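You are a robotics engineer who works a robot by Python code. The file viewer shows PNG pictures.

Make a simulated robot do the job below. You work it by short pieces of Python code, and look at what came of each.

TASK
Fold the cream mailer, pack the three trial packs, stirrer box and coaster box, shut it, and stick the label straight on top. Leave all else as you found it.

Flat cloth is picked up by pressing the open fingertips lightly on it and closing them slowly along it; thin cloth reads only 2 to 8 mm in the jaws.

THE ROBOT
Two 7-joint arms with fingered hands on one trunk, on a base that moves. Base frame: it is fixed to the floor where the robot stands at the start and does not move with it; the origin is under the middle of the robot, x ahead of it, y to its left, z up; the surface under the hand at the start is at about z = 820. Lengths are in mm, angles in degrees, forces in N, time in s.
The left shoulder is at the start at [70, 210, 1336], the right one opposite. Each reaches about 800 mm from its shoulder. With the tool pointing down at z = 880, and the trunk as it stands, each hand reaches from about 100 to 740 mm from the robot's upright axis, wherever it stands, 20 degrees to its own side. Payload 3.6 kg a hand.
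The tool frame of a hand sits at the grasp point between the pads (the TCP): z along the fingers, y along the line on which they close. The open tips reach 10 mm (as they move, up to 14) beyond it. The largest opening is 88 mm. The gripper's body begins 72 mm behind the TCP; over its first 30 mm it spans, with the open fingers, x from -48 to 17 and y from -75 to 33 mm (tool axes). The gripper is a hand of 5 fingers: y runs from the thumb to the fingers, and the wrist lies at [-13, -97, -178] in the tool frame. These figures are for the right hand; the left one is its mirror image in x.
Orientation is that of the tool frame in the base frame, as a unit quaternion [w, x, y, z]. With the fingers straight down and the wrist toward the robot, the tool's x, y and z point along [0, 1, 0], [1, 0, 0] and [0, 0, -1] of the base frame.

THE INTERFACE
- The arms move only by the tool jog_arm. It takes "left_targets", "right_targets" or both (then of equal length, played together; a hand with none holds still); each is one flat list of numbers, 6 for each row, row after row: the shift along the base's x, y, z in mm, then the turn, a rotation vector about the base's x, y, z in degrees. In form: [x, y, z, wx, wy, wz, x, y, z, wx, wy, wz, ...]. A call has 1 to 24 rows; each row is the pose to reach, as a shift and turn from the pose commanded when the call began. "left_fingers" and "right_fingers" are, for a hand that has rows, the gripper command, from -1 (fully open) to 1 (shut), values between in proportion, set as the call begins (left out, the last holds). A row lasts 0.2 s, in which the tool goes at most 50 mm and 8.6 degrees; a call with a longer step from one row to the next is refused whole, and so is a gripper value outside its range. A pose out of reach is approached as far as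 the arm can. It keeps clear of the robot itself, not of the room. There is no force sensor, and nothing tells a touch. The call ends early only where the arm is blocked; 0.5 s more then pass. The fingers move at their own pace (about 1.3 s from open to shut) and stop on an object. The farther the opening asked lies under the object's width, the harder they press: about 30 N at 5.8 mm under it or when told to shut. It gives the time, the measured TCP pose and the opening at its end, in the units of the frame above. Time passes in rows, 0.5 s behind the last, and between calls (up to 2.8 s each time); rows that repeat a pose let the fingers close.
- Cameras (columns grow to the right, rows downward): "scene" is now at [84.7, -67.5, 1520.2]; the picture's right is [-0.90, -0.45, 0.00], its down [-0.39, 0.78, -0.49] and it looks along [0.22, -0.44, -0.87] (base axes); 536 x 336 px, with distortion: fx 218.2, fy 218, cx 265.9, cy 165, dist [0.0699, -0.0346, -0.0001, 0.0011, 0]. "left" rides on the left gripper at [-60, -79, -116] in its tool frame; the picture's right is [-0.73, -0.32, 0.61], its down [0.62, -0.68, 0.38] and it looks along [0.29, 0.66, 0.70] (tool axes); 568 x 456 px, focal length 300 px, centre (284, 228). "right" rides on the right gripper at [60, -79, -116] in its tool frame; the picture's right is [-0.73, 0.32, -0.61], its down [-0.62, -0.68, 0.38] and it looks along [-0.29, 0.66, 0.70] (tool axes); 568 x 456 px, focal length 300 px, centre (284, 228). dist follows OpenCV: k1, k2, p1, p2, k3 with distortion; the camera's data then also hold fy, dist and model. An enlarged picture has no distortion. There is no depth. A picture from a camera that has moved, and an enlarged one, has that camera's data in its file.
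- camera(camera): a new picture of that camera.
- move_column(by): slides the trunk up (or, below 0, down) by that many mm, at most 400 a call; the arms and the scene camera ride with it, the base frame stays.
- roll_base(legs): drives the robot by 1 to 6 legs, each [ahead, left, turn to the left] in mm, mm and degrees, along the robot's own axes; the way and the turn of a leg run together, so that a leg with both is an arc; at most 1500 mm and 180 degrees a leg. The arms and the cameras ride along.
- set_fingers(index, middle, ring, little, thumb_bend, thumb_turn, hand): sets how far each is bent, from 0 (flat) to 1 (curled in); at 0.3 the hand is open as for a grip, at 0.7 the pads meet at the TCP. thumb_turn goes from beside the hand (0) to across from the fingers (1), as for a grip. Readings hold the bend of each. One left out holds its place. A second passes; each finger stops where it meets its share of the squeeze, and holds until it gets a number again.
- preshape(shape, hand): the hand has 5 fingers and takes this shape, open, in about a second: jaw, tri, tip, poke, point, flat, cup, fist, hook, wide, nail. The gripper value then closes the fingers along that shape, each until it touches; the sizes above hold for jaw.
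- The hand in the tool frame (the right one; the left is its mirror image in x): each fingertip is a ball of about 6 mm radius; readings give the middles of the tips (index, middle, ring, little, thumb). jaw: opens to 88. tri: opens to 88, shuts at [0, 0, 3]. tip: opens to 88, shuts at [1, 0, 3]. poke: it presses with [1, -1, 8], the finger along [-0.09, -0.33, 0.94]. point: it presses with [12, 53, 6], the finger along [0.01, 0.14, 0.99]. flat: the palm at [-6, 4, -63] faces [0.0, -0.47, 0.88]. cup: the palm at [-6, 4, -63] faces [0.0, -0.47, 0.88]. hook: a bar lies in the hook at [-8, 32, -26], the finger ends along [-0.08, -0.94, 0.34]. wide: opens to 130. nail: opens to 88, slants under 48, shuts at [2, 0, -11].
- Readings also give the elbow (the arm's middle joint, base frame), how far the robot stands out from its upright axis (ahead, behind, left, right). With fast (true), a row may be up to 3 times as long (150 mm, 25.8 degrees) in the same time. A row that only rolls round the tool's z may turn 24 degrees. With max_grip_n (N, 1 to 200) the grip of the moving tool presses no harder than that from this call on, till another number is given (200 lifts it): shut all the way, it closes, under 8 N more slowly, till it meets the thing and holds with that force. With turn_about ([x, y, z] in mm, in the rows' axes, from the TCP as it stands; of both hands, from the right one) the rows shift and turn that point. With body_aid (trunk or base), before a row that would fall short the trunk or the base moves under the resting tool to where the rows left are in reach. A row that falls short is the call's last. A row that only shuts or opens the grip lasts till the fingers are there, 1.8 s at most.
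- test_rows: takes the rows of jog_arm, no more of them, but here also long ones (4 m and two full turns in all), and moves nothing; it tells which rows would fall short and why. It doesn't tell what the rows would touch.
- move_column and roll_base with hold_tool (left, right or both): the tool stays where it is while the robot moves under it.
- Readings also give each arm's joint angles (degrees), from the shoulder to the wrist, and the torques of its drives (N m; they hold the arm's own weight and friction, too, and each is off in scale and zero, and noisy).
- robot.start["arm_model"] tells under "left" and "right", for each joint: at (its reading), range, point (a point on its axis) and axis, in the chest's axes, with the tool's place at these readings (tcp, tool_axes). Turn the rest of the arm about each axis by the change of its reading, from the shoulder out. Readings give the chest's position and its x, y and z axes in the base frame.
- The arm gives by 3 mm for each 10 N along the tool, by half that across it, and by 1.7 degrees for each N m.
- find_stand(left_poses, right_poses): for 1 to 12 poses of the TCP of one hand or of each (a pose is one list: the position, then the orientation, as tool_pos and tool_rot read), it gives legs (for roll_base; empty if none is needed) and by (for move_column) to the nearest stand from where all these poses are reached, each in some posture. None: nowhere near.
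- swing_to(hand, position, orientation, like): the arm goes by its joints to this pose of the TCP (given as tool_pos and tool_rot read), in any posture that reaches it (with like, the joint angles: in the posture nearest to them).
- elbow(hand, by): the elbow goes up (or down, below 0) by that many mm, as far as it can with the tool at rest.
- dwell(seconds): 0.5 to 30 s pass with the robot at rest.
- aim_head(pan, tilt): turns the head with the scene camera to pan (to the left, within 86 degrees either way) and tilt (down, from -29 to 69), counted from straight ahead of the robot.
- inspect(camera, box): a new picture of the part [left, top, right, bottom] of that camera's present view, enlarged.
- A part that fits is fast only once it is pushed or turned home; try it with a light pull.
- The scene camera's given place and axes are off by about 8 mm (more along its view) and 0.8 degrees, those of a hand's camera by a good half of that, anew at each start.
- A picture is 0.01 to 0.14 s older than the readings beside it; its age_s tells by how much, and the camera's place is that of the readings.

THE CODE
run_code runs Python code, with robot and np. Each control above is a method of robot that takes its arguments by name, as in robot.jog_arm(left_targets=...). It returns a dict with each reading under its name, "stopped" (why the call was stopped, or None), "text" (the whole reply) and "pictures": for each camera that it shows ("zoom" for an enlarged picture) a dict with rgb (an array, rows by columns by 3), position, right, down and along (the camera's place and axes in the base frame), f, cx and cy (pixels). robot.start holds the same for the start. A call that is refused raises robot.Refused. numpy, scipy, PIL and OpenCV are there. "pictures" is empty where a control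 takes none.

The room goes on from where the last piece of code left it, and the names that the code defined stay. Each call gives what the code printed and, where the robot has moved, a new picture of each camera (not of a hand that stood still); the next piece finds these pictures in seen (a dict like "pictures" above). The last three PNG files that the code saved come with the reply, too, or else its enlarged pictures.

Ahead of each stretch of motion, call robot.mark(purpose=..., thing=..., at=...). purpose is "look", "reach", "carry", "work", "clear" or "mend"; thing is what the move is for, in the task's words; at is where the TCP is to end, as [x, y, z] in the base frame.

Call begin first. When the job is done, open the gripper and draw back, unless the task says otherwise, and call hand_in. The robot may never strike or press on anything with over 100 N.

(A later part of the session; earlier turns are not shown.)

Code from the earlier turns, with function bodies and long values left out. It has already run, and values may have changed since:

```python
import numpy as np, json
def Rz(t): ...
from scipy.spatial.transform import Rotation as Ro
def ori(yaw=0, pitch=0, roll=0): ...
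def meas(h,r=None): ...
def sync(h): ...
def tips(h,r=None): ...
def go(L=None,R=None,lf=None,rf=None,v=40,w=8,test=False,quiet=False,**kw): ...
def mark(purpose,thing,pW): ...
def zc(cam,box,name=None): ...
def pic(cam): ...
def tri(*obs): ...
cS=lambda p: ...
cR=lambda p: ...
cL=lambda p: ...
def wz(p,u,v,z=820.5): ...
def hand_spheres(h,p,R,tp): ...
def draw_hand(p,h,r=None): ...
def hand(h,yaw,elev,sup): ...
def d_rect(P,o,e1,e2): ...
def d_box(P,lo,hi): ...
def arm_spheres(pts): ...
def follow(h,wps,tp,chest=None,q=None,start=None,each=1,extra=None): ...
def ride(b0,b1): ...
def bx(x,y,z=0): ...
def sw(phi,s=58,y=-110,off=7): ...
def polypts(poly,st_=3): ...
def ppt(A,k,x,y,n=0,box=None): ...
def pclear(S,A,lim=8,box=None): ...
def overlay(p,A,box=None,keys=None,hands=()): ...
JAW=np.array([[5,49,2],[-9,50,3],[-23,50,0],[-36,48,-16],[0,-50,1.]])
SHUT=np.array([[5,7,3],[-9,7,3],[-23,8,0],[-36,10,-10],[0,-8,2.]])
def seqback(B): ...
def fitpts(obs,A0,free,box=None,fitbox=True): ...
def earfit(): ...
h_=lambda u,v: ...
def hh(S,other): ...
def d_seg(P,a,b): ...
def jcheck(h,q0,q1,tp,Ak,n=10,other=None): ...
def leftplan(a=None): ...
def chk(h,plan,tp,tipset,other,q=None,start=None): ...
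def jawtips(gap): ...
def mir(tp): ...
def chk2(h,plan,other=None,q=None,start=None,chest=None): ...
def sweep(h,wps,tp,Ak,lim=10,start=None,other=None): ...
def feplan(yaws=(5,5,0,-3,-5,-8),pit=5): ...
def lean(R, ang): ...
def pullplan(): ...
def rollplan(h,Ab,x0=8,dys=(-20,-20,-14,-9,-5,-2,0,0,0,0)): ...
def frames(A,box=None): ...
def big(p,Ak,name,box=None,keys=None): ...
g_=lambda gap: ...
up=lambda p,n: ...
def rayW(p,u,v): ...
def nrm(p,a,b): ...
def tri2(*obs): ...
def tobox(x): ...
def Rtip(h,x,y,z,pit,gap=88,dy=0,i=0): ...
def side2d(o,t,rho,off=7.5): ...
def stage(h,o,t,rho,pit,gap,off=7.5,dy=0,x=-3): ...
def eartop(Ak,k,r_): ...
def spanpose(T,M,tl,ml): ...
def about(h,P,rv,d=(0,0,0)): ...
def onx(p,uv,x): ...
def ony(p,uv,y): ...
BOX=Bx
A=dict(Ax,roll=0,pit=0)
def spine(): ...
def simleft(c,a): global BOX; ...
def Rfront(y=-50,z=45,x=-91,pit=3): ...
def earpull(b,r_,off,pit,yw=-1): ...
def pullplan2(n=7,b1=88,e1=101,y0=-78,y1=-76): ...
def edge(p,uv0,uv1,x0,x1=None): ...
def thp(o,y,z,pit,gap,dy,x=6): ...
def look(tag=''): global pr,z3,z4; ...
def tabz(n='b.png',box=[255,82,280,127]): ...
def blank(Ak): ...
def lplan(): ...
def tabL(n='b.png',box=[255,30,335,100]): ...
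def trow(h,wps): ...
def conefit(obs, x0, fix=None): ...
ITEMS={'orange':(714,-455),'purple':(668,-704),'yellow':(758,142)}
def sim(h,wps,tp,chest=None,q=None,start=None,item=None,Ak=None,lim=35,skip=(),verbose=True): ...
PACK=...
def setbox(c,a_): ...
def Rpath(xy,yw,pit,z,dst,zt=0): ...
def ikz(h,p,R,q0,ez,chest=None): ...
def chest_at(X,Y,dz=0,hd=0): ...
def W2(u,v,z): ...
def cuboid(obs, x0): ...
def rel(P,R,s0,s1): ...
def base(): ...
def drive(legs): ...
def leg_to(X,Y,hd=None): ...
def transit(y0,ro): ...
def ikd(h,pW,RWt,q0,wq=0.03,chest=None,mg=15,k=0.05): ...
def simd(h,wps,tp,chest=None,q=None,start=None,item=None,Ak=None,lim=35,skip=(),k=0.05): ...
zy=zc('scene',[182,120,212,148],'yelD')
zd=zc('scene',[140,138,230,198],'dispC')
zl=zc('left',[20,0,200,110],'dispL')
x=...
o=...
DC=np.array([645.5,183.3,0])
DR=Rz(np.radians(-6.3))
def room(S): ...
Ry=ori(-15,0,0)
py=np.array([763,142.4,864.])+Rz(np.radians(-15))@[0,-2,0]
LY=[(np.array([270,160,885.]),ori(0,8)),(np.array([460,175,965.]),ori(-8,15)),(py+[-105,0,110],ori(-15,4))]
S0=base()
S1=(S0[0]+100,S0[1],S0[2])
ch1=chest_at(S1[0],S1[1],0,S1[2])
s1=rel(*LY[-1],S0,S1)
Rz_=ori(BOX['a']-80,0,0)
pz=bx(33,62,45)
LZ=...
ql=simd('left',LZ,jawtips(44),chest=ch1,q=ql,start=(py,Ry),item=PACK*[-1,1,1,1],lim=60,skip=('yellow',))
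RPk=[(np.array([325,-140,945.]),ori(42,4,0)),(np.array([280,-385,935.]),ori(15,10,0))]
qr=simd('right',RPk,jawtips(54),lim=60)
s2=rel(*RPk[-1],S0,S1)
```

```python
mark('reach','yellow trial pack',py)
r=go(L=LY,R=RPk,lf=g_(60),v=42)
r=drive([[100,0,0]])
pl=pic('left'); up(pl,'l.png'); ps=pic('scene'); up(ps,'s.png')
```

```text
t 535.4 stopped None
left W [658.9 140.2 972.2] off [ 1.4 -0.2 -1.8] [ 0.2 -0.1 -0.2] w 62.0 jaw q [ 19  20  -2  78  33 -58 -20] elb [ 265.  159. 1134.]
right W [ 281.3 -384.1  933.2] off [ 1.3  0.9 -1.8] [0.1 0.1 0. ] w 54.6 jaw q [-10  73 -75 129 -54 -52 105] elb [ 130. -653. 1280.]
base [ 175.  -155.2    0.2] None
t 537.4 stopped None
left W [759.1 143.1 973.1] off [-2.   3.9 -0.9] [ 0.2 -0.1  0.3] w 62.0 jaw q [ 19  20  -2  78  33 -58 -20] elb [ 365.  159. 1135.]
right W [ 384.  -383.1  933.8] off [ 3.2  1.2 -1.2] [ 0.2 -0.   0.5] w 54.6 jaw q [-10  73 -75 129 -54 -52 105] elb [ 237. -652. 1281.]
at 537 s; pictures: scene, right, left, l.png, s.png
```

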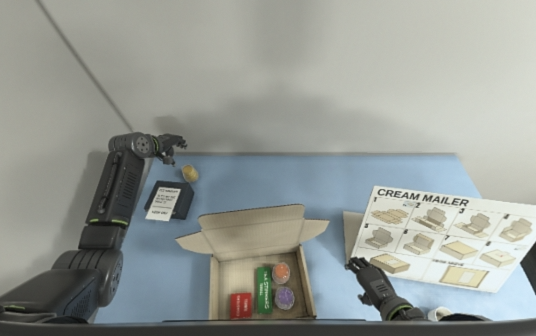

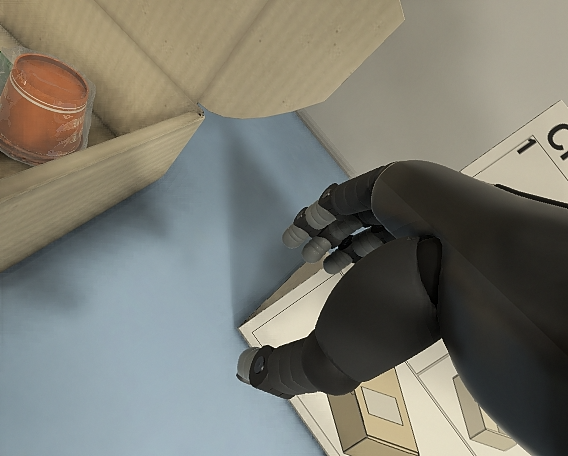

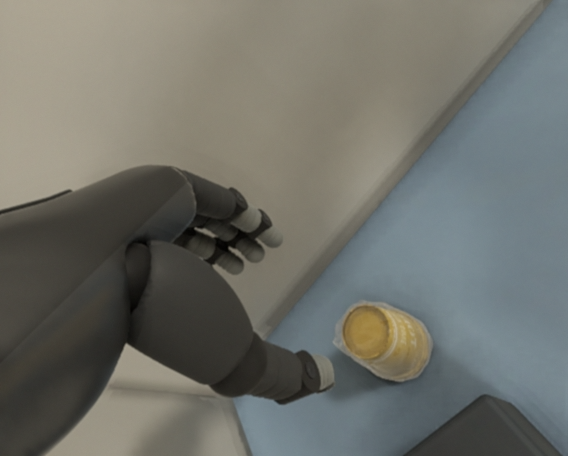

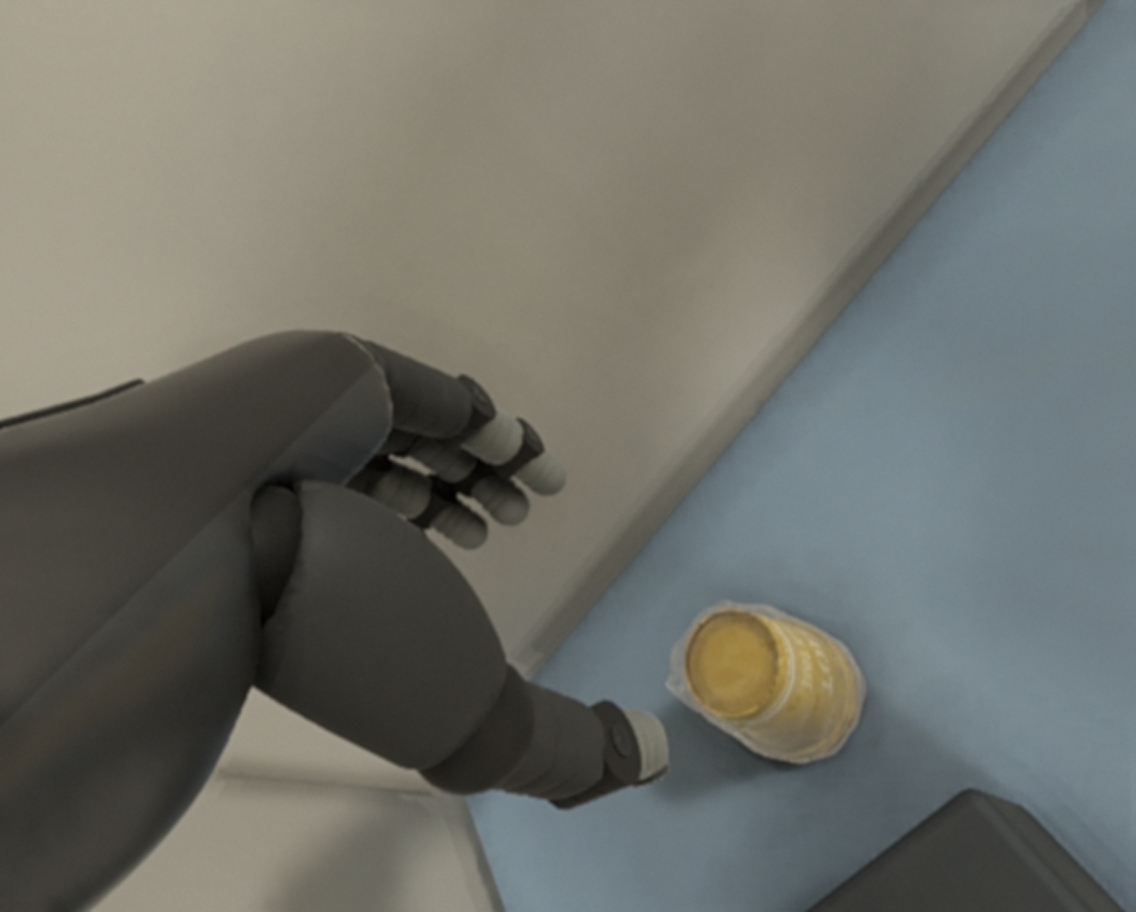

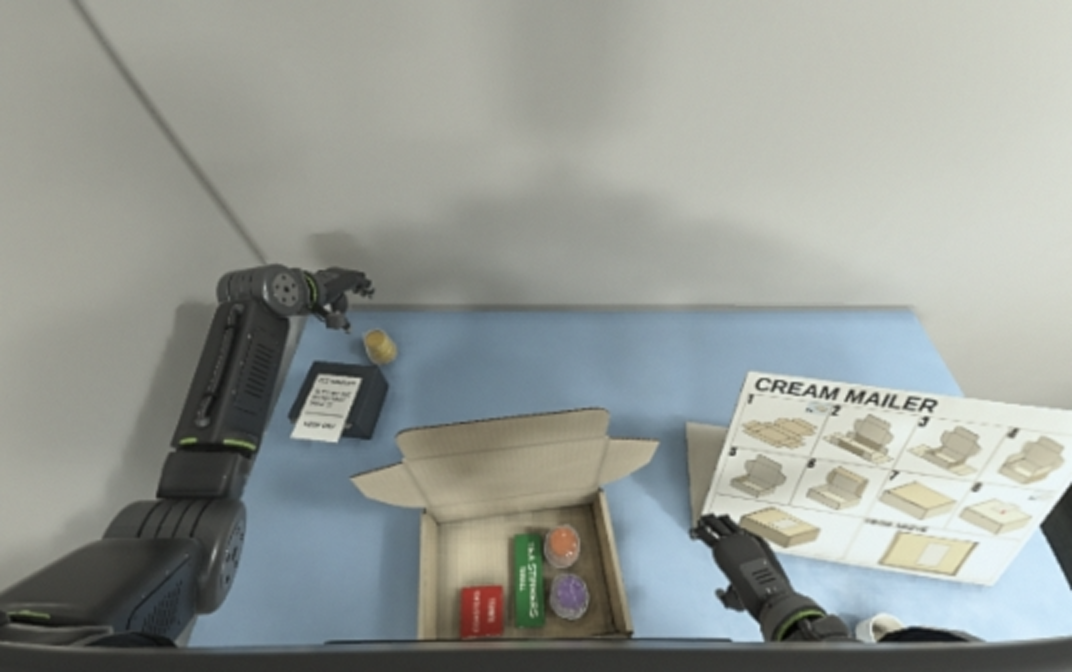

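```python
x=conefit([(pl,'top',[(725,610),(778,665),(742,716),(686,660),(697,625),(762,625),(770,700),(703,702)]),(pl,'bot',[(863,690),(850,735),(805,762)])],[762,142,26.3,18.2,58.5],fix=True)
print(wz(pl,972/2,789/2,894.5), DC+DR@[53.7,-58.8,0])
zd2=zc('scene',[130,160,220,226],'dispC2'); up(zd2,'a.png')
zb=zc('scene',[168,195,340,325],'boxC2'); big(zb,A,'b.png')
```

```text
[762.8 146.3  26.3  18.   58.5] res 1.1
[690.9 120.2 894.5] [692.42332582 118.96236331   0.        ]
at 537 s; pictures: a.png, b.png
```

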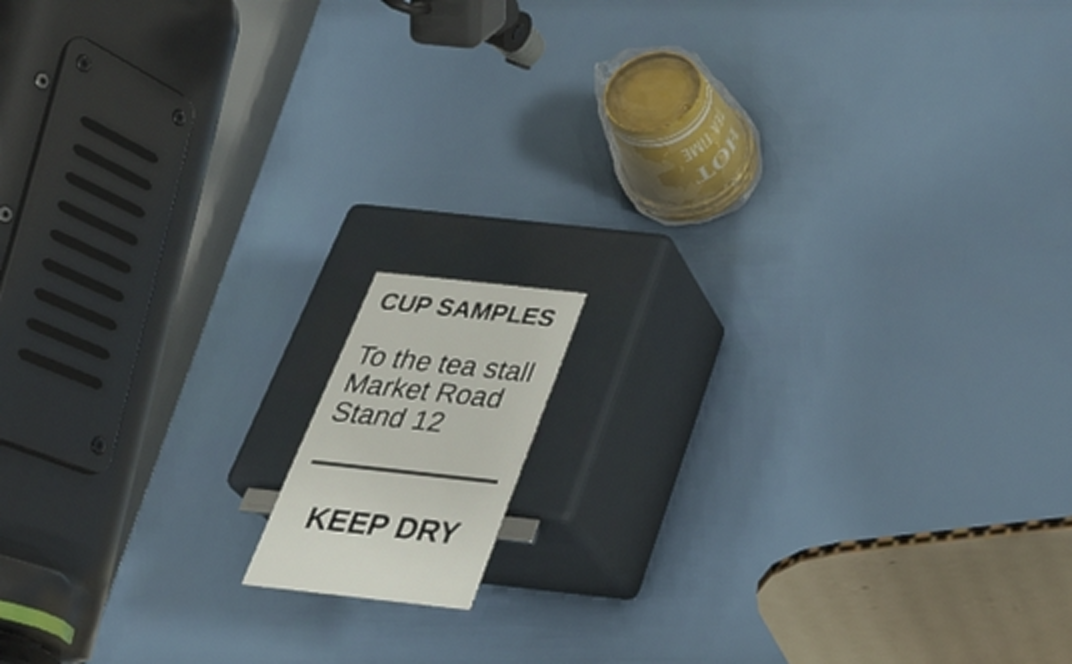

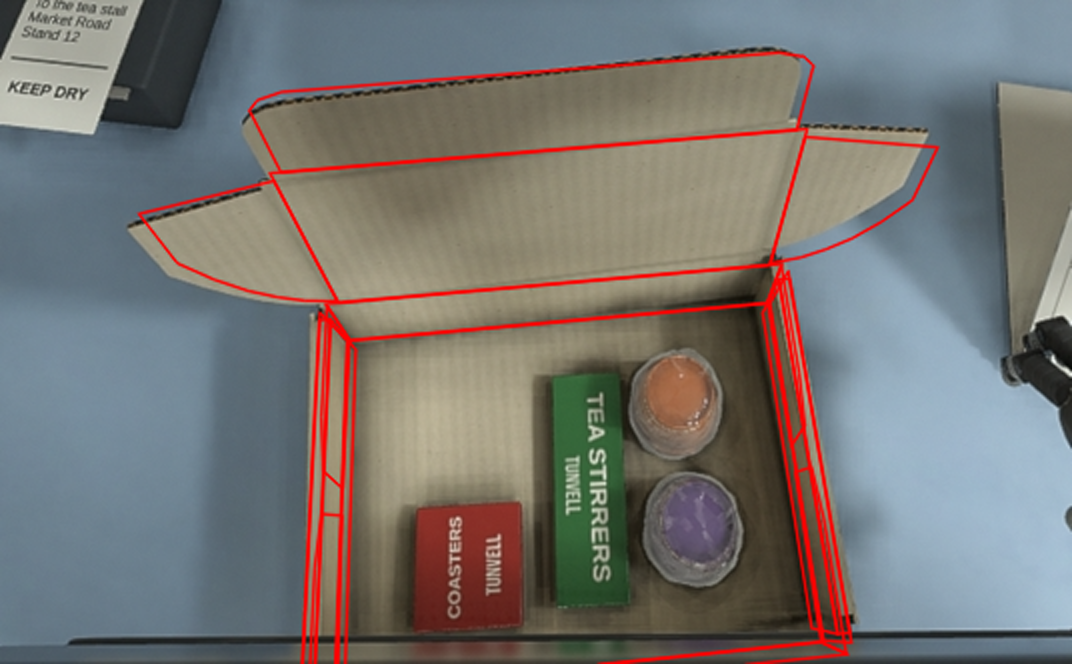

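```python
py=np.array([762.8,145.0,863.])+Rz(np.radians(-15))@[0,-2,0]
r=go(L=[(py+[0,0,45],Ry,35),(py,Ry,15)]);print(tips('left').round(1))
pl=pic('left'); up(pl,'l.png')
```

```text
t 538.9 stopped None
left W [760.7 146.1 862.7] off [-1.6  3.  -0.3] [ 0.2 -0.1  0.5] w 62.0 jaw q [ 25  16  -6  50  37 -42 -32] elb [ 397.  140. 1141.]
right W [ 383.9 -383.9  933.3] off [ 3.1  0.4 -1.7] [ 0.2 -0.   0.5] w 54.6 jaw q [-10  73 -75 129 -54 -52 105] elb [ 237. -652. 1281.]
[[795.1 131.7 858.8]
 [797.8 145.7 859.7]
 [801.5 158.7 862.4]
 [805.7 171.2 873.9]
 [725.1 155.6 860.1]]
at 539 s; pictures: scene, left, l.png
```

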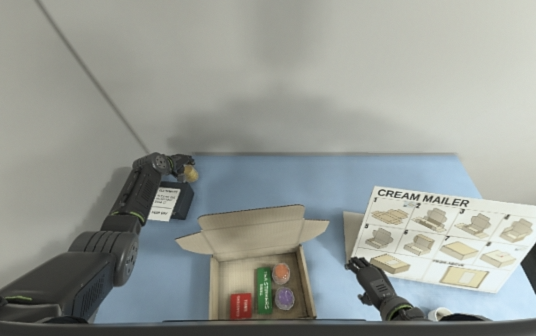

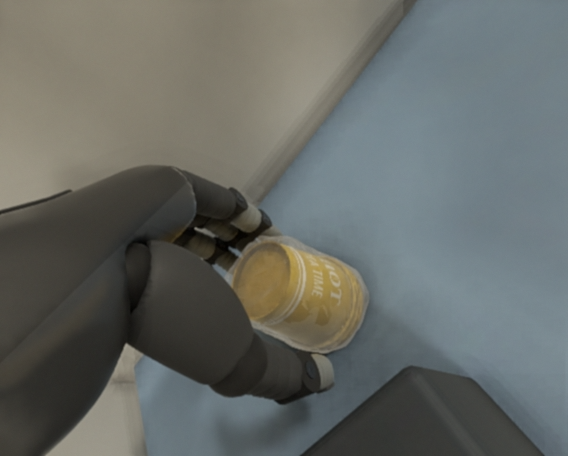

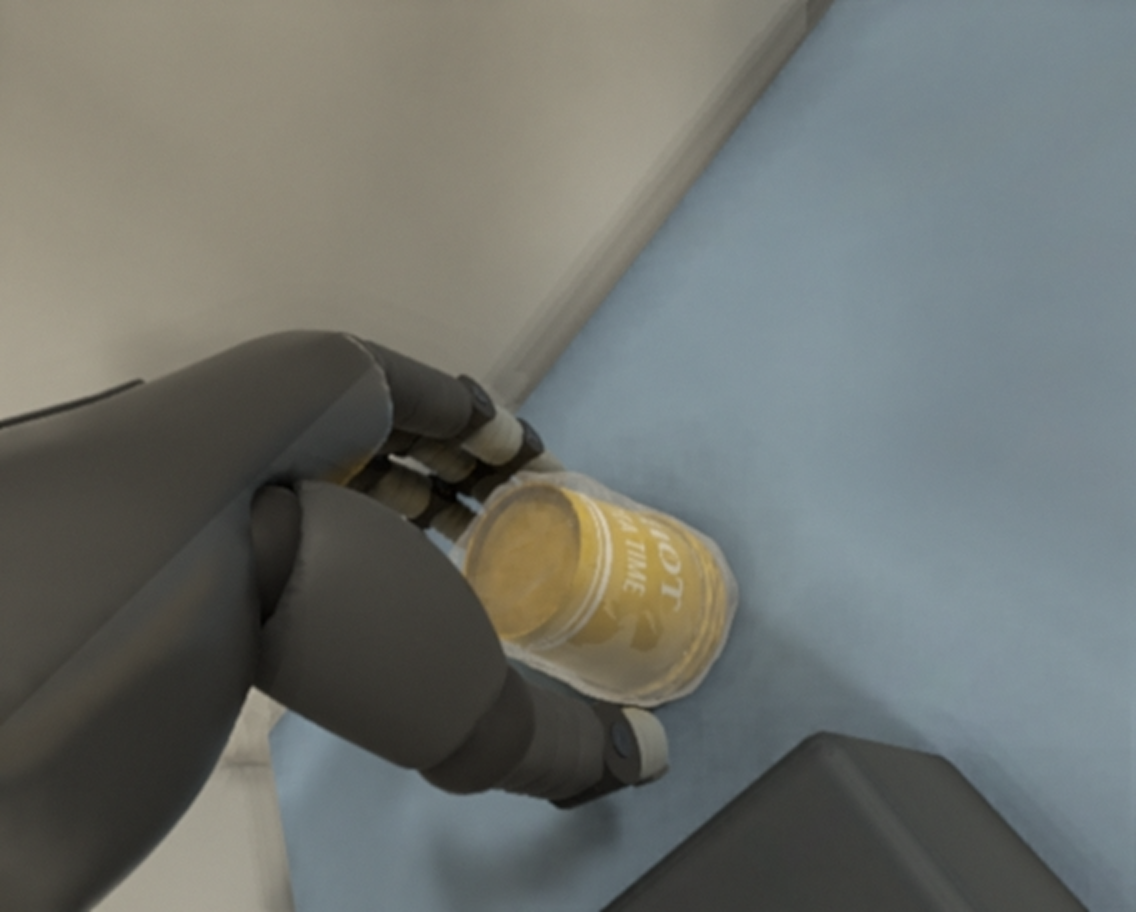

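```python
r=go(L=[(py,Ry)],lf=1,max_grip_n=7,quiet=True);print(r['left_width'],r['left_fingertips'],meas('left')[0].round(1))
pl0=pic('left'); up(pl0,'a.png')
ok=r['left_width']>30
if ok:
    mark('carry','yellow trial pack',pz)
    r=go(L=[(py+[0,0,12],Ry,8),(py+[0,0,100],Ry,30)]);print(r['left_width'],r['left_fingertips'])
    pl=pic('left'); up(pl,'l.png')
```

```text
39.0 [[-5.4, 26.0, 2.5], [9.3, 25.1, 3.8], [23.4, 18.4, 0.3], [36.1, 20.7, -9.7], [-0.4, -26.7, 1.6]] [760.5 146.3 862.8]
t 542.2 stopped None
left W [760.7 146.1 962.3] off [-1.6  3.  -0.7] [ 0.2 -0.1  0.3] w 37.2 jaw q [ 22  21  -4  75  32 -60 -19] elb [ 380.  161. 1138.]
right W [ 383.7 -383.8  933.3] off [ 2.8  0.5 -1.7] [ 0.2 -0.   0.5] w 54.6 jaw q [-10  73 -75 129 -54 -52 105] elb [ 237. -652. 1281.]
37.2 [[-5.0, 25.1, 3.2], [9.5, 24.1, 3.4], [23.1, 17.7, 0.3], [35.9, 20.1, -9.9], [-0.4, -26.7, 1.6]]
at 542 s; pictures: scene, left, a.png, l.png
```

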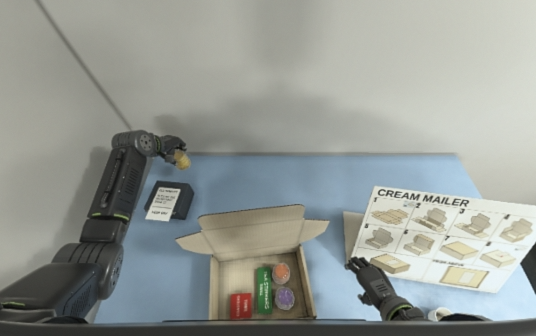

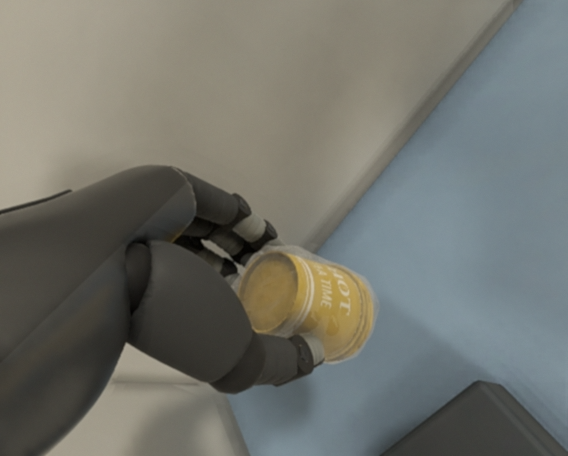

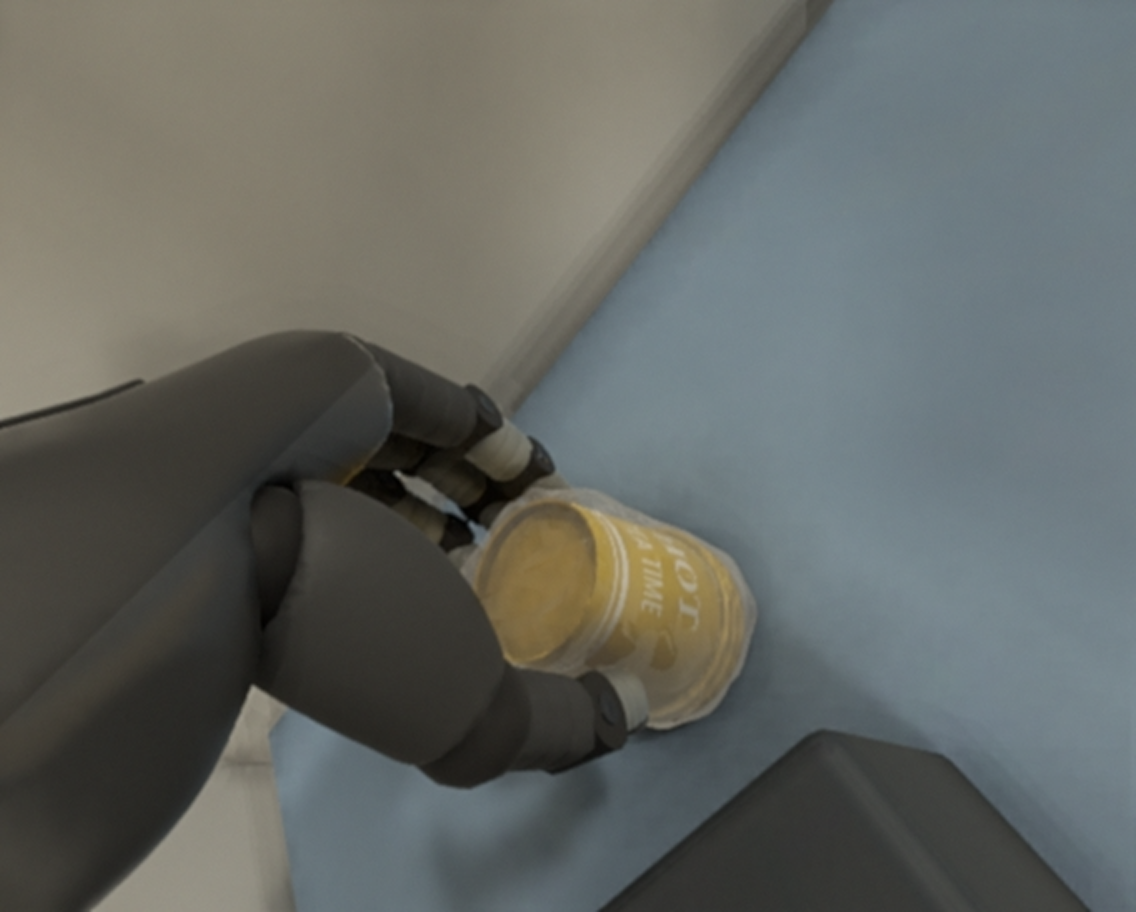

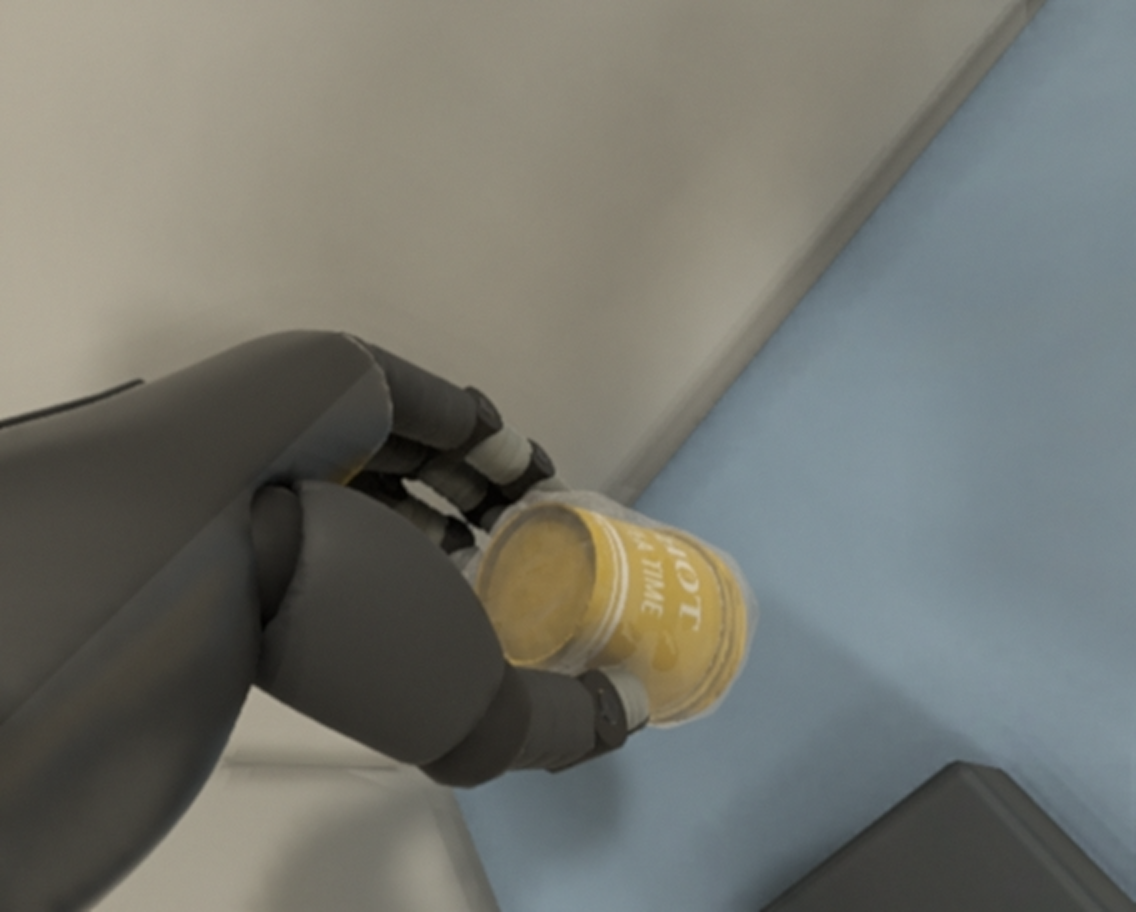

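```python
print(ppt(A,'wingL',280,175,0),ppt(A,'wingL',280,175,10),ppt(dict(A,wingL=90),'wingL',280,175,0),ppt(dict(A,wingR=90),'wingR',280,-175,0))
```

```text
[ 464.6228479    43.50945475 1014.61392881] [ 454.72493775   42.64349982 1015.74596095] [ 417.68581375  -12.79563519 1020.50049593] [ 439.12612647 -257.85953092 1020.50049593]
at 542 s; pictures: none, as the robot has not moved
```

```python
def Rzy(z,y):
    z=np.array(z,float);z/=np.linalg.norm(z);y=np.array(y,float);y=y-z*(y@z);y/=np.linalg.norm(y);return np.c_[np.cross(y,z),y,z]
def wingpose(h,Ak,lag,tilt,xb=284,w=55):
    # pinch on a wing: thumb inside, fingers outside. lag: wing angle minus hand angle; tilt: hand comes more from the tuck end
    sg=1 if h=='left' else -1;k='wingL' if h=='left' else 'wingR'
    R,t=frames(Ak)[k];P=R@np.array([xb,sg*(123+w),0])+t
    s_,w_,n_=R[:,0],sg*R[:,1],R[:,2]
    a_=np.radians(lag);w2=np.cos(a_)*w_-np.sin(a_)*n_;n2=np.cos(a_)*n_+np.sin(a_)*w_
    b_=np.radians(tilt);z=-(np.cos(b_)*w2+np.sin(b_)*s_)
    Rt=Rzy(z,-n2);return P-Rt@np.array([0,0,3.]),Rt
def wingplan(h):
    seq=[(0,96.5,-15,22),(25,96.5,-3,22),(50,94,8,22),(75,88,17,24),(98,80,24,26),(98,65,24,34),(96,50,23,42),(91,38,20,50)]
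    return [(dict(A,wingL=t,wingR=t,lid=93.5-f),)+wingpose(h,dict(A,wingL=t,wingR=t,lid=93.5-f),lg,tl) for t,f,lg,tl in seq]
def show(h,plan,chest,q,tp):
    for Ak,p,R in plan:
        q,e,pts=ikd(h,p,R,q,chest=chest);q,e,pts=ikd(h,p,R,q,chest=chest)
        S=hand_spheres(h,p,R,tp);SA=np.r_[arm_spheres(pts),[[*pts[3],64]]]
        print(p.round(),q.round().astype(int),'e%.0f'%e,'wr',pts[5].round(),'elb',pts[3].round(),{k:v for k,v in room(np.r_[S,SA]).items() if v<60},pclear(S,Ak,10))
    return q
for (X,Y,dz) in [(-40,-165,0),(-40,-165,-100)]:
    ch=chest_at(X,Y,dz,0);print(X,Y,dz)
    show('left',wingplan('left'),ch,[10,20,-10,80,30,-50,-30],jawtips(3))
    show('right',wingplan('right'),ch,[10,40,-30,90,-30,-50,60],jawtips(3))
```

```text
-40 -165 0
[ 464.   49. 1020.] [ -2   4  19  96  63 -57  14] e0 wr [ 322.  176. 1090.] elb [  45.   81. 1091.] {} {'wingL': (1, 'ix_t')}
[ 441.   42. 1022.] [-10  -7  21 108  49 -50  21] e0 wr [ 274.  132. 1096.] elb [   3.   22. 1091.] {} {'wingL': (1, 'ix_t')}
[ 418.   25. 1023.] [-20 -14  14 115  33 -33  32] e0 wr [ 232.   70. 1091.] elb [ -47.  -19. 1106.] {} {'wingL': (1, 'mi_t')}
[3.950e+02 1.000e+00 1.019e+03] [-28 -22   5 115 -13 -11  70] e0 wr [ 200.   -9. 1073.] elb [ -81.  -67. 1133.] {} {'wingL': (0, 'mi_t')}
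[ 380.  -23. 1009.] [-24  -3 -22 104 -93 -48 167] e0 wr [ 190.  -87. 1042.] elb [ -74.   20. 1108.] {} {'wingL': (-1, 'ri_t')}
[354. -25. 986.] [-20   9 -36 100 -90 -66 172] e21 wr [ 167.  -95. 1019.] elb [ -53.   79. 1101.] {} {'wingL': (-3, 'ri_t')}
[335. -25. 956.] [-16  13 -44  95 -90 -75 172] e50 wr [ 151. -101.  995.] elb [ -37.   98. 1100.] {} {'wingL': (-3, 'ri_t')}
[326. -21. 930.] [-13  15 -49  89 -90 -81 172] e67 wr [ 142. -100.  970.] elb [ -23.  106. 1099.] {'table': 56} {'front': (8, 'thenar'), 'wingL': (-3, 'ri_t')}
[ 495. -311. 1020.] [  6  14   0  87  71 -49  16] e0 wr [ 378. -460. 1090.] elb [  86. -449. 1105.] {'sheet': 31} {'wingR': (-1, 'ri_t')}
[ 471. -308. 1022.] [ -5   5   5 101  51 -44  28] e0 wr [ 323. -425. 1096.] elb [  32. -402. 1091.] {} {'wingR': (1, 'mi_t')}
[ 445. -295. 1023.] [-14  -9   7 110  34 -35  33] e0 wr [ 270. -372. 1091.] elb [ -19. -327. 1097.] {} {'wingR': (1, 'ix_t')}
[ 420. -275. 1019.] [-24 -22   2 111  11 -14  44] e0 wr [ 225. -299. 1073.] elb [ -60. -260. 1125.] {} {'wingR': (1, 'ix_t')}
[ 400. -254. 1009.] [-26 -19 -12 102  70  24 -10] e0 wr [ 202. -224. 1042.] elb [ -74. -269. 1126.] {} {'wingR': (0, 'ix_t')}
[ 375. -257.  986.] [-24  -7 -20  92  59  41  12] e0 wr [ 175. -223.  992.] elb [ -73. -326. 1110.] {} {'wingR': (0, 'ix_t')}
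[ 356. -260.  956.] [-20  -2 -26  78  51  57  28] e0 wr [ 157. -226.  936.] elb [ -51. -349. 1101.] {} {'wingR': (0, 'ix_t')}
[ 347. -266.  930.] [-15  -2 -27  63  46  67  37] e0 wr [ 151. -231.  892.] elb [ -24. -348. 1095.] {'table': 50} {'front': (8, 'thenar'), 'feR': (8, 'li_t'), 'wingR': (0, 'ix_t'), 'outR': (1, 'ri_t'), 'spR': (1, 'ri_t'), 'inR': (6, 'ri_t')}
-40 -165 -100
[ 464.   49. 1020.] [  1   7  19 112  56 -67  33] e0 wr [ 322.  176. 1090.] elb [ 58.  94. 994.] {} {'wingL': (1, 'ix_t')}
[ 441.   42. 1022.] [ -7  -4  19 125  39 -63  40] e0 wr [ 275.  132. 1096.] elb [ 19.  37. 989.] {} {'wingL': (1, 'ix_t')}
[ 418.   25. 1023.] [-17 -12  11 133  18 -50  51] e0 wr [ 232.   70. 1091.] elb [ -35.   -8. 1001.] {} {'wingL': (1, 'mi_t')}
[3.950e+02 1.000e+00 1.019e+03] [-29 -19  -4 134 -23 -31  79] e0 wr [ 200.   -9. 1073.] elb [ -86.  -52. 1029.] {} {'wingL': (0, 'mi_t')}
[ 380.  -23. 1009.] [-29 -11 -22 124 -83 -44 141] e0 wr [ 190.  -87. 1042.] elb [ -94.  -19. 1022.] {} {'wingL': (-1, 'ri_t')}
[354. -25. 986.] [-29   0 -28 117 -98 -53 165] e0 wr [163. -93. 992.] elb [ -99.   36. 1016.] {} {'wingL': (-3, 'ri_t')}
[335. -25. 956.] [-15  19 -49 109 -92 -81 172] e12 wr [146. -96. 950.] elb [ -33.  129. 1006.] {} {'wingL': (-3, 'ri_t')}
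[326. -21. 930.] [-17  18 -48 104 -96 -81 172] e30 wr [139. -95. 926.] elb [ -40.  124. 1006.] {'table': 56} {'front': (8, 'thenar'), 'wingL': (-3, 'ri_t')}
[ 495. -311. 1020.] [  8  28  -8 103  67 -48  42] e0 wr [ 378. -460. 1090.] elb [  96. -515. 1034.] {'sheet': 31} {'wingR': (-1, 'ri_t')}
[ 471. -308. 1022.] [ -2  18  -2 117  42 -50  57] e0 wr [ 323. -425. 1096.] elb [  48. -467. 1005.] {} {'wingR': (1, 'mi_t')}
[ 445. -295. 1023.] [-11   1  -1 127  17 -48  62] e0 wr [ 270. -372. 1091.] elb [  -5. -379.  992.] {} {'wingR': (1, 'ix_t')}
[ 420. -275. 1019.] [-23 -14  -8 129 -16 -34  74] e0 wr [ 225. -299. 1073.] elb [ -61. -293. 1014.] {} {'wingR': (1, 'ix_t')}
[ 400. -254. 1009.] [-26 -12 -23 121 -76 -37 134] e0 wr [ 202. -224. 1042.] elb [ -80. -299. 1018.] {} {'wingR': (0, 'ix_t')}
[ 375. -257.  986.] [-26   0 -29 115 -95 -45 162] e0 wr [ 175. -223.  992.] elb [ -85. -358. 1011.] {} {'wingR': (0, 'ix_t')}
[ 356. -260.  956.] [-12  20 -52 108 -90 -73 172] e12 wr [ 157. -223.  951.] elb [ -14. -454. 1004.] {} {'wingR': (0, 'ix_t')}
[ 347. -266.  930.] [ -7  22 -58 103 -90 -81 172] e30 wr [ 149. -223.  926.] elb [   6. -465. 1005.] {'table': 50} {'front': (8, 'thenar'), 'feR': (8, 'li_t'), 'wingR': (0, 'ix_t'), 'outR': (1, 'ri_t'), 'spR': (1, 'ri_t'), 'inR': (6, 'ri_t')}
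at 542 s; pictures: none, as the robot has not moved
```

```python
def handR(h,ang,dn):
    # ang: tool z from sideways-inward (0) to straight away (90); dn: pitched down about box y
    sg=1 if h=='left' else -1;a_=np.radians(ang)
    z=np.array([np.sin(a_),-sg*np.cos(a_),0]);y=np.array([np.cos(a_),sg*np.sin(a_),0])
    return Rz(np.radians(BOX['a']))@Ro.from_rotvec([0,np.radians(dn),0]).as_matrix()@Rzy(z,y)
def pushpose(h,Ak,R,xb=292,w=50,off=7.5):
    sg=1 if h=='left' else -1;k='wingL' if h=='left' else 'wingR'
    P=ppt(Ak,k,xb,sg*(123+w),-off);return P-R@np.array([sg*2,7,3.]),R
def wingplan(h):
    out=[]
    for t,f,lg,tl in [(0,96.5,-12,15),(25,96.5,2,15),(45,95,14,15),(65,92,25,15)]:
        Ak=dict(A,wingL=t,wingR=t,lid=93.5-f,tuck=58);out.append((Ak,)+wingpose(h,Ak,lg,tl,xb=288))
    for t,f,an,dn in [(82,88,40,12),(98,80,40,14),(98,65,38,18),(97,50,36,22),(93,37,35,25)]:
        Ak=dict(A,wingL=t,wingR=t,lid=93.5-f,tuck=58);out.append((Ak,)+pushpose(h,Ak,handR(h,an,dn)))
    return out
PUSH=np.array([SHUT[0],SHUT[1],JAW[2],JAW[3],JAW[4]],float)
def tuckpose(Ak,pitch,t=60,y=0,yaw=0):
    R=ori(BOX['a']+yaw,pitch);return ppt(Ak,'tuck',333+t,y,0)-R@np.array([-5,0,3.]),R
def tuckplan():
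    return [(Ak,)+tuckpose(Ak,pt) for Ak,pt in [(dict(A,tuck=t,lid=93.5-f),pt) for t,f,pt in [(0,96.5,8),(30,96.5,22),(60,98,40),(90,100,60),(112,102,78)]]]
for (X,Y,dz) in [(-40,-165,0),(-40,-165,-70)]:
    ch=chest_at(X,Y,dz,0);print(X,Y,dz)
    show('right',tuckplan(),ch,[40,50,-60,100,10,-60,70],jawtips(3))
    for h,q0 in (('left',[10,20,-10,80,30,-50,-30]),('right',[10,40,-30,90,-30,-50,60])):
        pl_=wingplan(h);q=show(h,pl_[:4],ch,q0,jawtips(3));show(h,pl_[4:],ch,q,PUSH)
```

```text
-40 -165 0
[ 492. -125. 1130.] [ 78  17 -96 101  32 -78  88] e0 wr [ 373. -148. 1293.] elb [ 323. -433. 1334.] {} {'tuck': (1, 'mi_t')}
[ 460. -128. 1125.] [  98    8 -126  112   25  -79  125] e0 wr [ 306. -154. 1254.] elb [ 334. -389. 1425.] {} {'tuck': (1, 'mi_t')}
[ 441. -129. 1106.] [ 110  -15 -147  113   27  -81  156] e26 wr [ 273. -154. 1211.] elb [ 311. -278. 1474.] {} {'tuck': (1, 'mi_t')}
[ 434. -130. 1078.] [ 27  18 -83  99 -69 -75  97] e0 wr [ 233. -160. 1083.] elb [ 167. -441. 1132.] {} {'tuck': (1, 'mi_t')}
[ 440. -129. 1055.] [  19   11  -76   77 -101  -75  118] e0 wr [ 247. -159.  997.] elb [ 136. -404. 1111.] {} {'tuck': (1, 'mi_t')}
[ 465.   49. 1023.] [ -1   5  20  90  74 -58   8] e0 wr [ 325.  189. 1072.] elb [  52.   87. 1092.] {} {'wingL': (1, 'ix_t')}
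[ 441.   42. 1026.] [ -9  -3  22 103  64 -51  14] e0 wr [ 279.  152. 1078.] elb [   7.   42. 1090.] {} {'wingL': (2, 'mi_t')}
[ 423.   29. 1027.] [-15  -9  20 109  59 -42  15] e0 wr [ 246.  114. 1076.] elb [ -27.    9. 1096.] {} {'wingL': (1, 'mi_t')}
[ 407.   12. 1026.] [-23 -11  12 112  56 -25  16] e0 wr [ 216.   67. 1066.] elb [ -64.   -7. 1108.] {} {'wingL': (0, 'mi_t')}
[ 396.   -2. 1029.] [-26  -9   8 112  66 -20  20] e0 wr [ 203.   55. 1056.] elb [ -80.    2. 1112.] {} {'wingL': (0, 'ix_t')}
[ 378.  -18. 1020.] [-29 -10   5 113  62 -18  22] e0 wr [ 186.   40. 1054.] elb [-9.600e+01 -1.000e+00  1.119e+03] {} {'wingL': (0, 'mi_t')}
[351. -20. 998.] [-33  -8   5 113  64 -19  22] e0 wr [ 164.   44. 1044.] elb [-115.    8. 1127.] {} {'wingL': (0, 'mi_t')}
[330. -21. 970.] [-35  -5   5 110  67 -20  21] e0 wr [ 149.   51. 1027.] elb [-124.   22. 1130.] {} {'wingL': (0, 'mi_t')}
[318. -18. 941.] [-35  -3   4 106  72 -19  19] e0 wr [ 141.   57. 1007.] elb [-124.   34. 1129.] {} {'tuck': (5, 'th_p'), 'wingL': (0, 'mi_t')}
[ 496. -311. 1023.] [  8   7  10  81  75 -59   6] e0 wr [ 383. -472. 1072.] elb [  98. -413. 1101.] {'sheet': 28} {'wingR': (0, 'ri_t')}
[ 472. -308. 1026.] [ -2   0  13  95  65 -51  13] e0 wr [ 331. -444. 1078.] elb [  45. -380. 1091.] {'sheet': 55} {'wingR': (1, 'ix_t')}
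[ 452. -298. 1027.] [ -9  -7  13 103  59 -44  15] e0 wr [ 292. -413. 1076.] elb [   8. -344. 1092.] {} {'wingR': (1, 'ix_t')}
[ 433. -284. 1026.] [-17 -10   8 107  56 -30  14] e0 wr [ 254. -372. 1066.] elb [ -33. -323. 1100.] {} {'wingR': (0, 'ix_t')}
[ 419. -272. 1029.] [-20  -9   5 107  64 -27  18] e0 wr [ 239. -362. 1056.] elb [ -47. -327. 1103.] {} {'wingR': (0, 'mi_t')}
[ 399. -260. 1020.] [-23  -9   3 109  61 -25  21] e0 wr [ 220. -350. 1054.] elb [ -66. -326. 1108.] {} {'wingR': (0, 'ix_t')}
[ 372. -262.  998.] [-27  -7   3 109  62 -27  22] e0 wr [ 199. -358. 1044.] elb [ -84. -334. 1113.] {} {'wingR': (0, 'ix_t')}
[ 351. -265.  970.] [-29  -5   3 107  65 -28  21] e0 wr [ 185. -367. 1026.] elb [ -93. -346. 1116.] {} {'wingR': (0, 'ix_t')}
[ 340. -270.  941.] [-28  -4   3 103  68 -28  19] e0 wr [ 179. -374. 1007.] elb [ -92. -355. 1115.] {} {'tuck': (5, 'th_p'), 'wingR': (0, 'ix_t')}
-40 -165 -70
[ 492. -125. 1130.] [  95   17 -101  104   46  -77   92] e0 wr [ 373. -148. 1293.] elb [ 329. -432. 1347.] {} {'tuck': (1, 'mi_t')}
[ 460. -128. 1125.] [ 109    9 -122  117   34  -77  122] e0 wr [ 306. -154. 1254.] elb [ 322. -398. 1414.] {} {'tuck': (1, 'mi_t')}
[ 441. -129. 1106.] [ 126  -23 -147  121   35  -81  166] e7 wr [ 257. -154. 1189.] elb [ 266. -238. 1469.] {} {'tuck': (1, 'mi_t')}
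[ 434. -130. 1078.] [ 123  -23 -147  118   34  -81  163] e71 wr [ 262. -145. 1179.] elb [ 273. -237. 1457.] {} {'tuck': (1, 'mi_t')}
[ 440. -129. 1055.] [ 119  -23 -147  113   34  -81  159] e127 wr [ 274. -132. 1169.] elb [ 280. -238. 1442.] {} {'tuck': (1, 'mi_t')}
[ 465.   49. 1023.] [  0   7  20 103  68 -63  23] e0 wr [ 325.  189. 1072.] elb [  53.   94. 1023.] {} {'wingL': (1, 'ix_t')}
[ 441.   42. 1026.] [ -8  -2  21 115  56 -57  29] e0 wr [ 279.  152. 1078.] elb [  11.   47. 1019.] {} {'wingL': (2, 'mi_t')}
[ 423.   29. 1027.] [-15  -9  19 122  47 -49  31] e0 wr [ 246.  114. 1076.] elb [ -23.   10. 1026.] {} {'wingL': (1, 'mi_t')}
[ 407.   12. 1026.] [-23 -12  11 126  37 -34  37] e0 wr [ 216.   67. 1066.] elb [ -65.  -11. 1039.] {} {'wingL': (0, 'mi_t')}
[ 396.   -2. 1029.] [-27 -11   8 126  41 -28  45] e0 wr [ 203.   55. 1056.] elb [ -83.   -5. 1045.] {} {'wingL': (0, 'ix_t')}
[ 378.  -18. 1020.] [-31 -11   4 128  36 -26  49] e0 wr [ 186.   40. 1054.] elb [-103.   -6. 1053.] {} {'wingL': (0, 'mi_t')}
[351. -20. 998.] [-36  -8   4 128  38 -27  49] e0 wr [ 164.   44. 1044.] elb [-126.    7. 1063.] {} {'wingL': (0, 'mi_t')}
[330. -21. 970.] [-38  -5   3 126  42 -26  49] e0 wr [ 149.   51. 1027.] elb [-140.   24. 1069.] {} {'wingL': (0, 'mi_t')}
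[318. -18. 941.] [-39  -2   3 122  45 -24  49] e0 wr [ 141.   57. 1007.] elb [-144.   39. 1071.] {} {'tuck': (5, 'th_p'), 'wingL': (0, 'mi_t')}
[ 496. -311. 1023.] [  7  15   4  94  74 -56  23] e0 wr [ 383. -473. 1072.] elb [  93. -452. 1038.] {'sheet': 28} {'wingR': (0, 'ri_t')}
[ 472. -308. 1026.] [ -2   8   7 108  59 -51  33] e0 wr [ 331. -444. 1078.] elb [  44. -419. 1024.] {'sheet': 55} {'wingR': (1, 'ix_t')}
[ 452. -298. 1027.] [ -9   0   7 116  48 -47  37] e0 wr [ 292. -413. 1076.] elb [   6. -379. 1021.] {} {'wingR': (1, 'ix_t')}
[ 433. -284. 1026.] [-17  -9   5 121  38 -37  36] e0 wr [ 254. -372. 1066.] elb [ -33. -330. 1029.] {} {'wingR': (0, 'ix_t')}
[ 419. -272. 1029.] [-20  -9   3 121  43 -34  42] e0 wr [ 239. -362. 1056.] elb [ -50. -326. 1033.] {} {'wingR': (0, 'mi_t')}
[ 399. -260. 1020.] [-24  -9   1 123  40 -33  44] e0 wr [ 220. -350. 1054.] elb [ -71. -324. 1040.] {} {'wingR': (0, 'ix_t')}
[ 372. -262.  998.] [-29  -7   1 124  42 -34  44] e0 wr [ 199. -358. 1044.] elb [ -93. -337. 1047.] {} {'wingR': (0, 'ix_t')}
[ 351. -265.  970.] [-31  -4   1 122  46 -34  44] e0 wr [ 185. -367. 1026.] elb [-106. -352. 1051.] {} {'wingR': (0, 'ix_t')}
[ 340. -270.  941.] [-32  -2   1 119  49 -33  43] e0 wr [ 179. -374. 1007.] elb [-110. -365. 1052.] {} {'tuck': (5, 'th_p'), 'wingR': (0, 'ix_t')}
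at 542 s; pictures: none, as the robot has not moved
```

```python
def tuckpose(Ak,pitch,t=58,y=-25,side=28):
    R=ori(BOX['a'],pitch)@Ro.from_rotvec([0,np.radians(side),0]).as_matrix();return ppt(Ak,'tuck',333+t,y,0)-R@np.array([-3,0,3.]),R
def tuckplan(side=28):
    return [(Ak,)+tuckpose(Ak,pt,side=side) for Ak,pt in [(dict(A,tuck=t,lid=93.5-f),pt) for t,f,pt in [(0,96.5,12),(30,96.5,25),(60,98,40),(90,100,58),(112,102,76)]]]
for (X,Y,dz) in [(-40,-165,0),(-90,-150,0)]:
  for side in (28,40):
    ch=chest_at(X,Y,dz,0);print(X,Y,dz,side)
    show('right',tuckplan(side),ch,[30,30,-50,100,10,-60,70],jawtips(3))
# label reach, left hand, fingers on top
for (X,Y,dz) in [(-40,-165,0),(-90,-150,0),(-40,-165,-100),(-90,-150,-150)]:
    ch=chest_at(X,Y,dz,0)
    show('left',[(A,np.array([570,192,897.]),ori(-6,62))],ch,[20,20,0,60,0,30,0],jawtips(3))
```

```text
-40 -165 0 28
[ 494. -153. 1129.] [ 37  27 -52 109  21 -59  64] e0 wr [ 376. -259. 1257.] elb [ 212. -489. 1181.] {} {'tuck': (0, 'ix_t')}
[ 463. -156. 1124.] [ 25  29 -51 118   1 -51  67] e0 wr [ 320. -264. 1220.] elb [ 162. -500. 1152.] {} {'tuck': (1, 'ix_t')}
[ 444. -158. 1106.] [  9  26 -45 117 -24 -33  70] e0 wr [ 282. -267. 1159.] elb [  93. -487. 1120.] {} {'tuck': (1, 'mi_t')}
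[ 438. -158. 1078.] [ 15  31 -62 104 -86 -35 128] e0 wr [ 267. -268. 1076.] elb [ 110. -508. 1134.] {} {'tuck': (-1, 'ri_t')}
[ 443. -158. 1056.] [  23   27  -75   83 -113  -57  152] e0 wr [ 282. -267.  998.] elb [ 145. -485. 1136.] {} {'tuck': (-1, 'ri_t')}
-40 -165 0 40
[ 494. -154. 1129.] [ 34  30 -50 107  29 -45  64] e0 wr [ 384. -288. 1234.] elb [ 198. -508. 1180.] {} {'tuck': (-1, 'ix_t')}
[ 463. -157. 1124.] [ 21  31 -45 115  12 -35  64] e0 wr [ 333. -293. 1200.] elb [ 144. -511. 1149.] {} {'tuck': (1, 'ix_t')}
[ 444. -159. 1106.] [  6  26 -38 112  -4 -16  57] e0 wr [ 299. -296. 1142.] elb [  80. -489. 1118.] {} {'tuck': (0, 'ri_t')}
[ 438. -159. 1078.] [ -3  16 -30  99 -11  13  44] e0 wr [ 289. -297. 1064.] elb [  38. -443. 1098.] {} {'tuck': (-2, 'ri_t')}
[ 443. -159. 1056.] [  0   9 -27  79 -12  43  32] e0 wr [ 307. -295.  993.] elb [  55. -406. 1093.] {} {'tuck': (-3, 'ri_t')}
-90 -150 0 28
[ 494. -153. 1129.] [ 42  25 -51  99  28 -53  58] e0 wr [ 376. -259. 1257.] elb [ 182. -469. 1197.] {} {'tuck': (0, 'ix_t')}
[ 463. -156. 1124.] [ 29  28 -48 108   9 -45  61] e0 wr [ 320. -264. 1220.] elb [ 132. -480. 1162.] {} {'tuck': (1, 'ix_t')}
[ 444. -158. 1106.] [ 13  23 -40 108 -13 -27  60] e0 wr [ 282. -267. 1159.] elb [  66. -461. 1122.] {} {'tuck': (1, 'mi_t')}
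[ 438. -158. 1078.] [ -1   7 -24  96 -23   6  44] e0 wr [ 267. -268. 1076.] elb [-1.000e+00 -3.850e+02  1.092e+03] {} {'tuck': (-1, 'ri_t')}
[ 443. -158. 1056.] [  2  -1 -16  75 -20  40  28] e0 wr [ 282. -267.  998.] elb [  15. -343. 1093.] {} {'tuck': (-1, 'ri_t')}
-90 -150 0 40
[ 494. -154. 1129.] [ 40  29 -50  96  39 -40  55] e0 wr [ 384. -288. 1234.] elb [ 171. -485. 1195.] {} {'tuck': (-1, 'ix_t')}
[ 463. -157. 1124.] [ 27  29 -44 105  23 -31  55] e0 wr [ 333. -293. 1200.] elb [ 120. -490. 1160.] {} {'tuck': (1, 'ix_t')}
[ 444. -159. 1106.] [ 14  25 -38 104  10 -13  48] e0 wr [ 299. -296. 1142.] elb [  67. -474. 1127.] {} {'tuck': (0, 'ri_t')}
[ 438. -159. 1078.] [  7  19 -34  91   3  15  37] e0 wr [ 289. -297. 1064.] elb [  39. -443. 1108.] {} {'tuck': (-2, 'ri_t')}
[ 443. -159. 1056.] [ 11  12 -33  69   0  45  28] e0 wr [ 307. -295.  993.] elb [  61. -407. 1106.] {} {'tuck': (-3, 'ri_t')}
[570. 192. 897.] [30 17 -7 11 -5 56 21] e23 wr [360. 213. 925.] elb [ 198.  133. 1155.] {'table': 28, 'wall': 50, 'disp': 10, 'label': -1} {}
[570. 192. 897.] [34 15 -8 11 -5 47 19] e42 wr [350. 205. 948.] elb [ 169.  136. 1167.] {'table': 28, 'wall': 50, 'disp': 10, 'label': -1} {}
[570. 192. 897.] [ 12  26 -10  55   5  35  23] e0 wr [370. 226. 895.] elb [ 115.  177. 1031.] {'table': 28, 'wall': 50, 'disp': 10, 'label': -1, 'handle': 44} {}
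[570. 192. 897.] [ 19  26 -13  58   6  26  23] e0 wr [370. 226. 895.] elb [ 96. 192. 994.] {'table': 28, 'wall': 50, 'disp': 10, 'label': -1, 'handle': 30} {}
at 542 s; pictures: none, as the robot has not moved
```

```python
sync('left');sync('right')
lg=leg_to(-40,-162);print(lg)
r=drive([lg])
ps=pic('scene'); up(ps,'s.png'); print(r['left_fingertips'])
pz=bx(33,57,43.7);Rz_=ori(BOX['a']-70,0,0)
LZ=[(np.array([420,125,975.]),ori(-38,3)),(np.array([375,20,975.]),ori(-58,0)),(pz+[-10,5,100],Rz_),(pz+[0,0,80],Rz_),(pz,Rz_)]
ql=simd('left',LZ,jawtips(44),item=PACK*[-1,1,1,1],lim=60,skip=('yellow',))
```

```text
[-215.0, -6.0, 0.0]
base [ -35.5 -164.5    0.8] None
t 544.0 stopped None
left W [551.6 139.7 959.8] off [ 4.6 -3.2 -2.5] [-0.1  0.2 -0.5] w 37.2 jaw q [ 22  21  -4  74  32 -60 -19] elb [ 164.  152. 1138.]
right W [ 176.9 -390.6  932.2] off [ 1.3  0.3 -1.1] [-0.   0.2 -0.6] w 54.6 jaw q [-10  73 -75 129 -54 -52 105] elb [  24. -659. 1281.]
[[-5.0, 25.1, 3.2], [9.5, 24.1, 3.4], [23.1, 17.7, 0.3], [35.9, 20.1, -9.9], [-0.4, -26.7, 1.6]]
0 [420. 125. 975.] [ -2  31   1 101  54 -65 -37] e0 elb [  52.  209. 1132.] {'h:box': 20, 'a:wall': 49, 'i:disp': 44, 'i:label': 24, 'i:box': 49}
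1 [375.  20. 975.] [  0  33 -16 110  54 -68 -37] e0 elb [  61.  211. 1134.] {'h:box': 16, 'a:wall': 47, 'i:box': 27}
2 [393. -75. 966.] [ 12  26 -32 104  48 -68 -34] e0 elb [ 114.  169. 1123.] {'h:box': 30, 'a:wall': 55, 'i:box': 20}
3 [403. -80. 946.] [ 13  24 -33  98  47 -65 -36] e0 elb [ 120.  159. 1121.] {'h:box': 18, 'i:box': 31}
4 [403. -80. 866.] [ 12  20 -35  82  50 -54 -47] e0 elb [ 118.  138. 1113.] {'h:table': 36, 'h:box': 9, 'h:orange': 55, 'i:table': 0, 'i:box': -4}
at 544 s; pictures: scene, right, left, s.png
```

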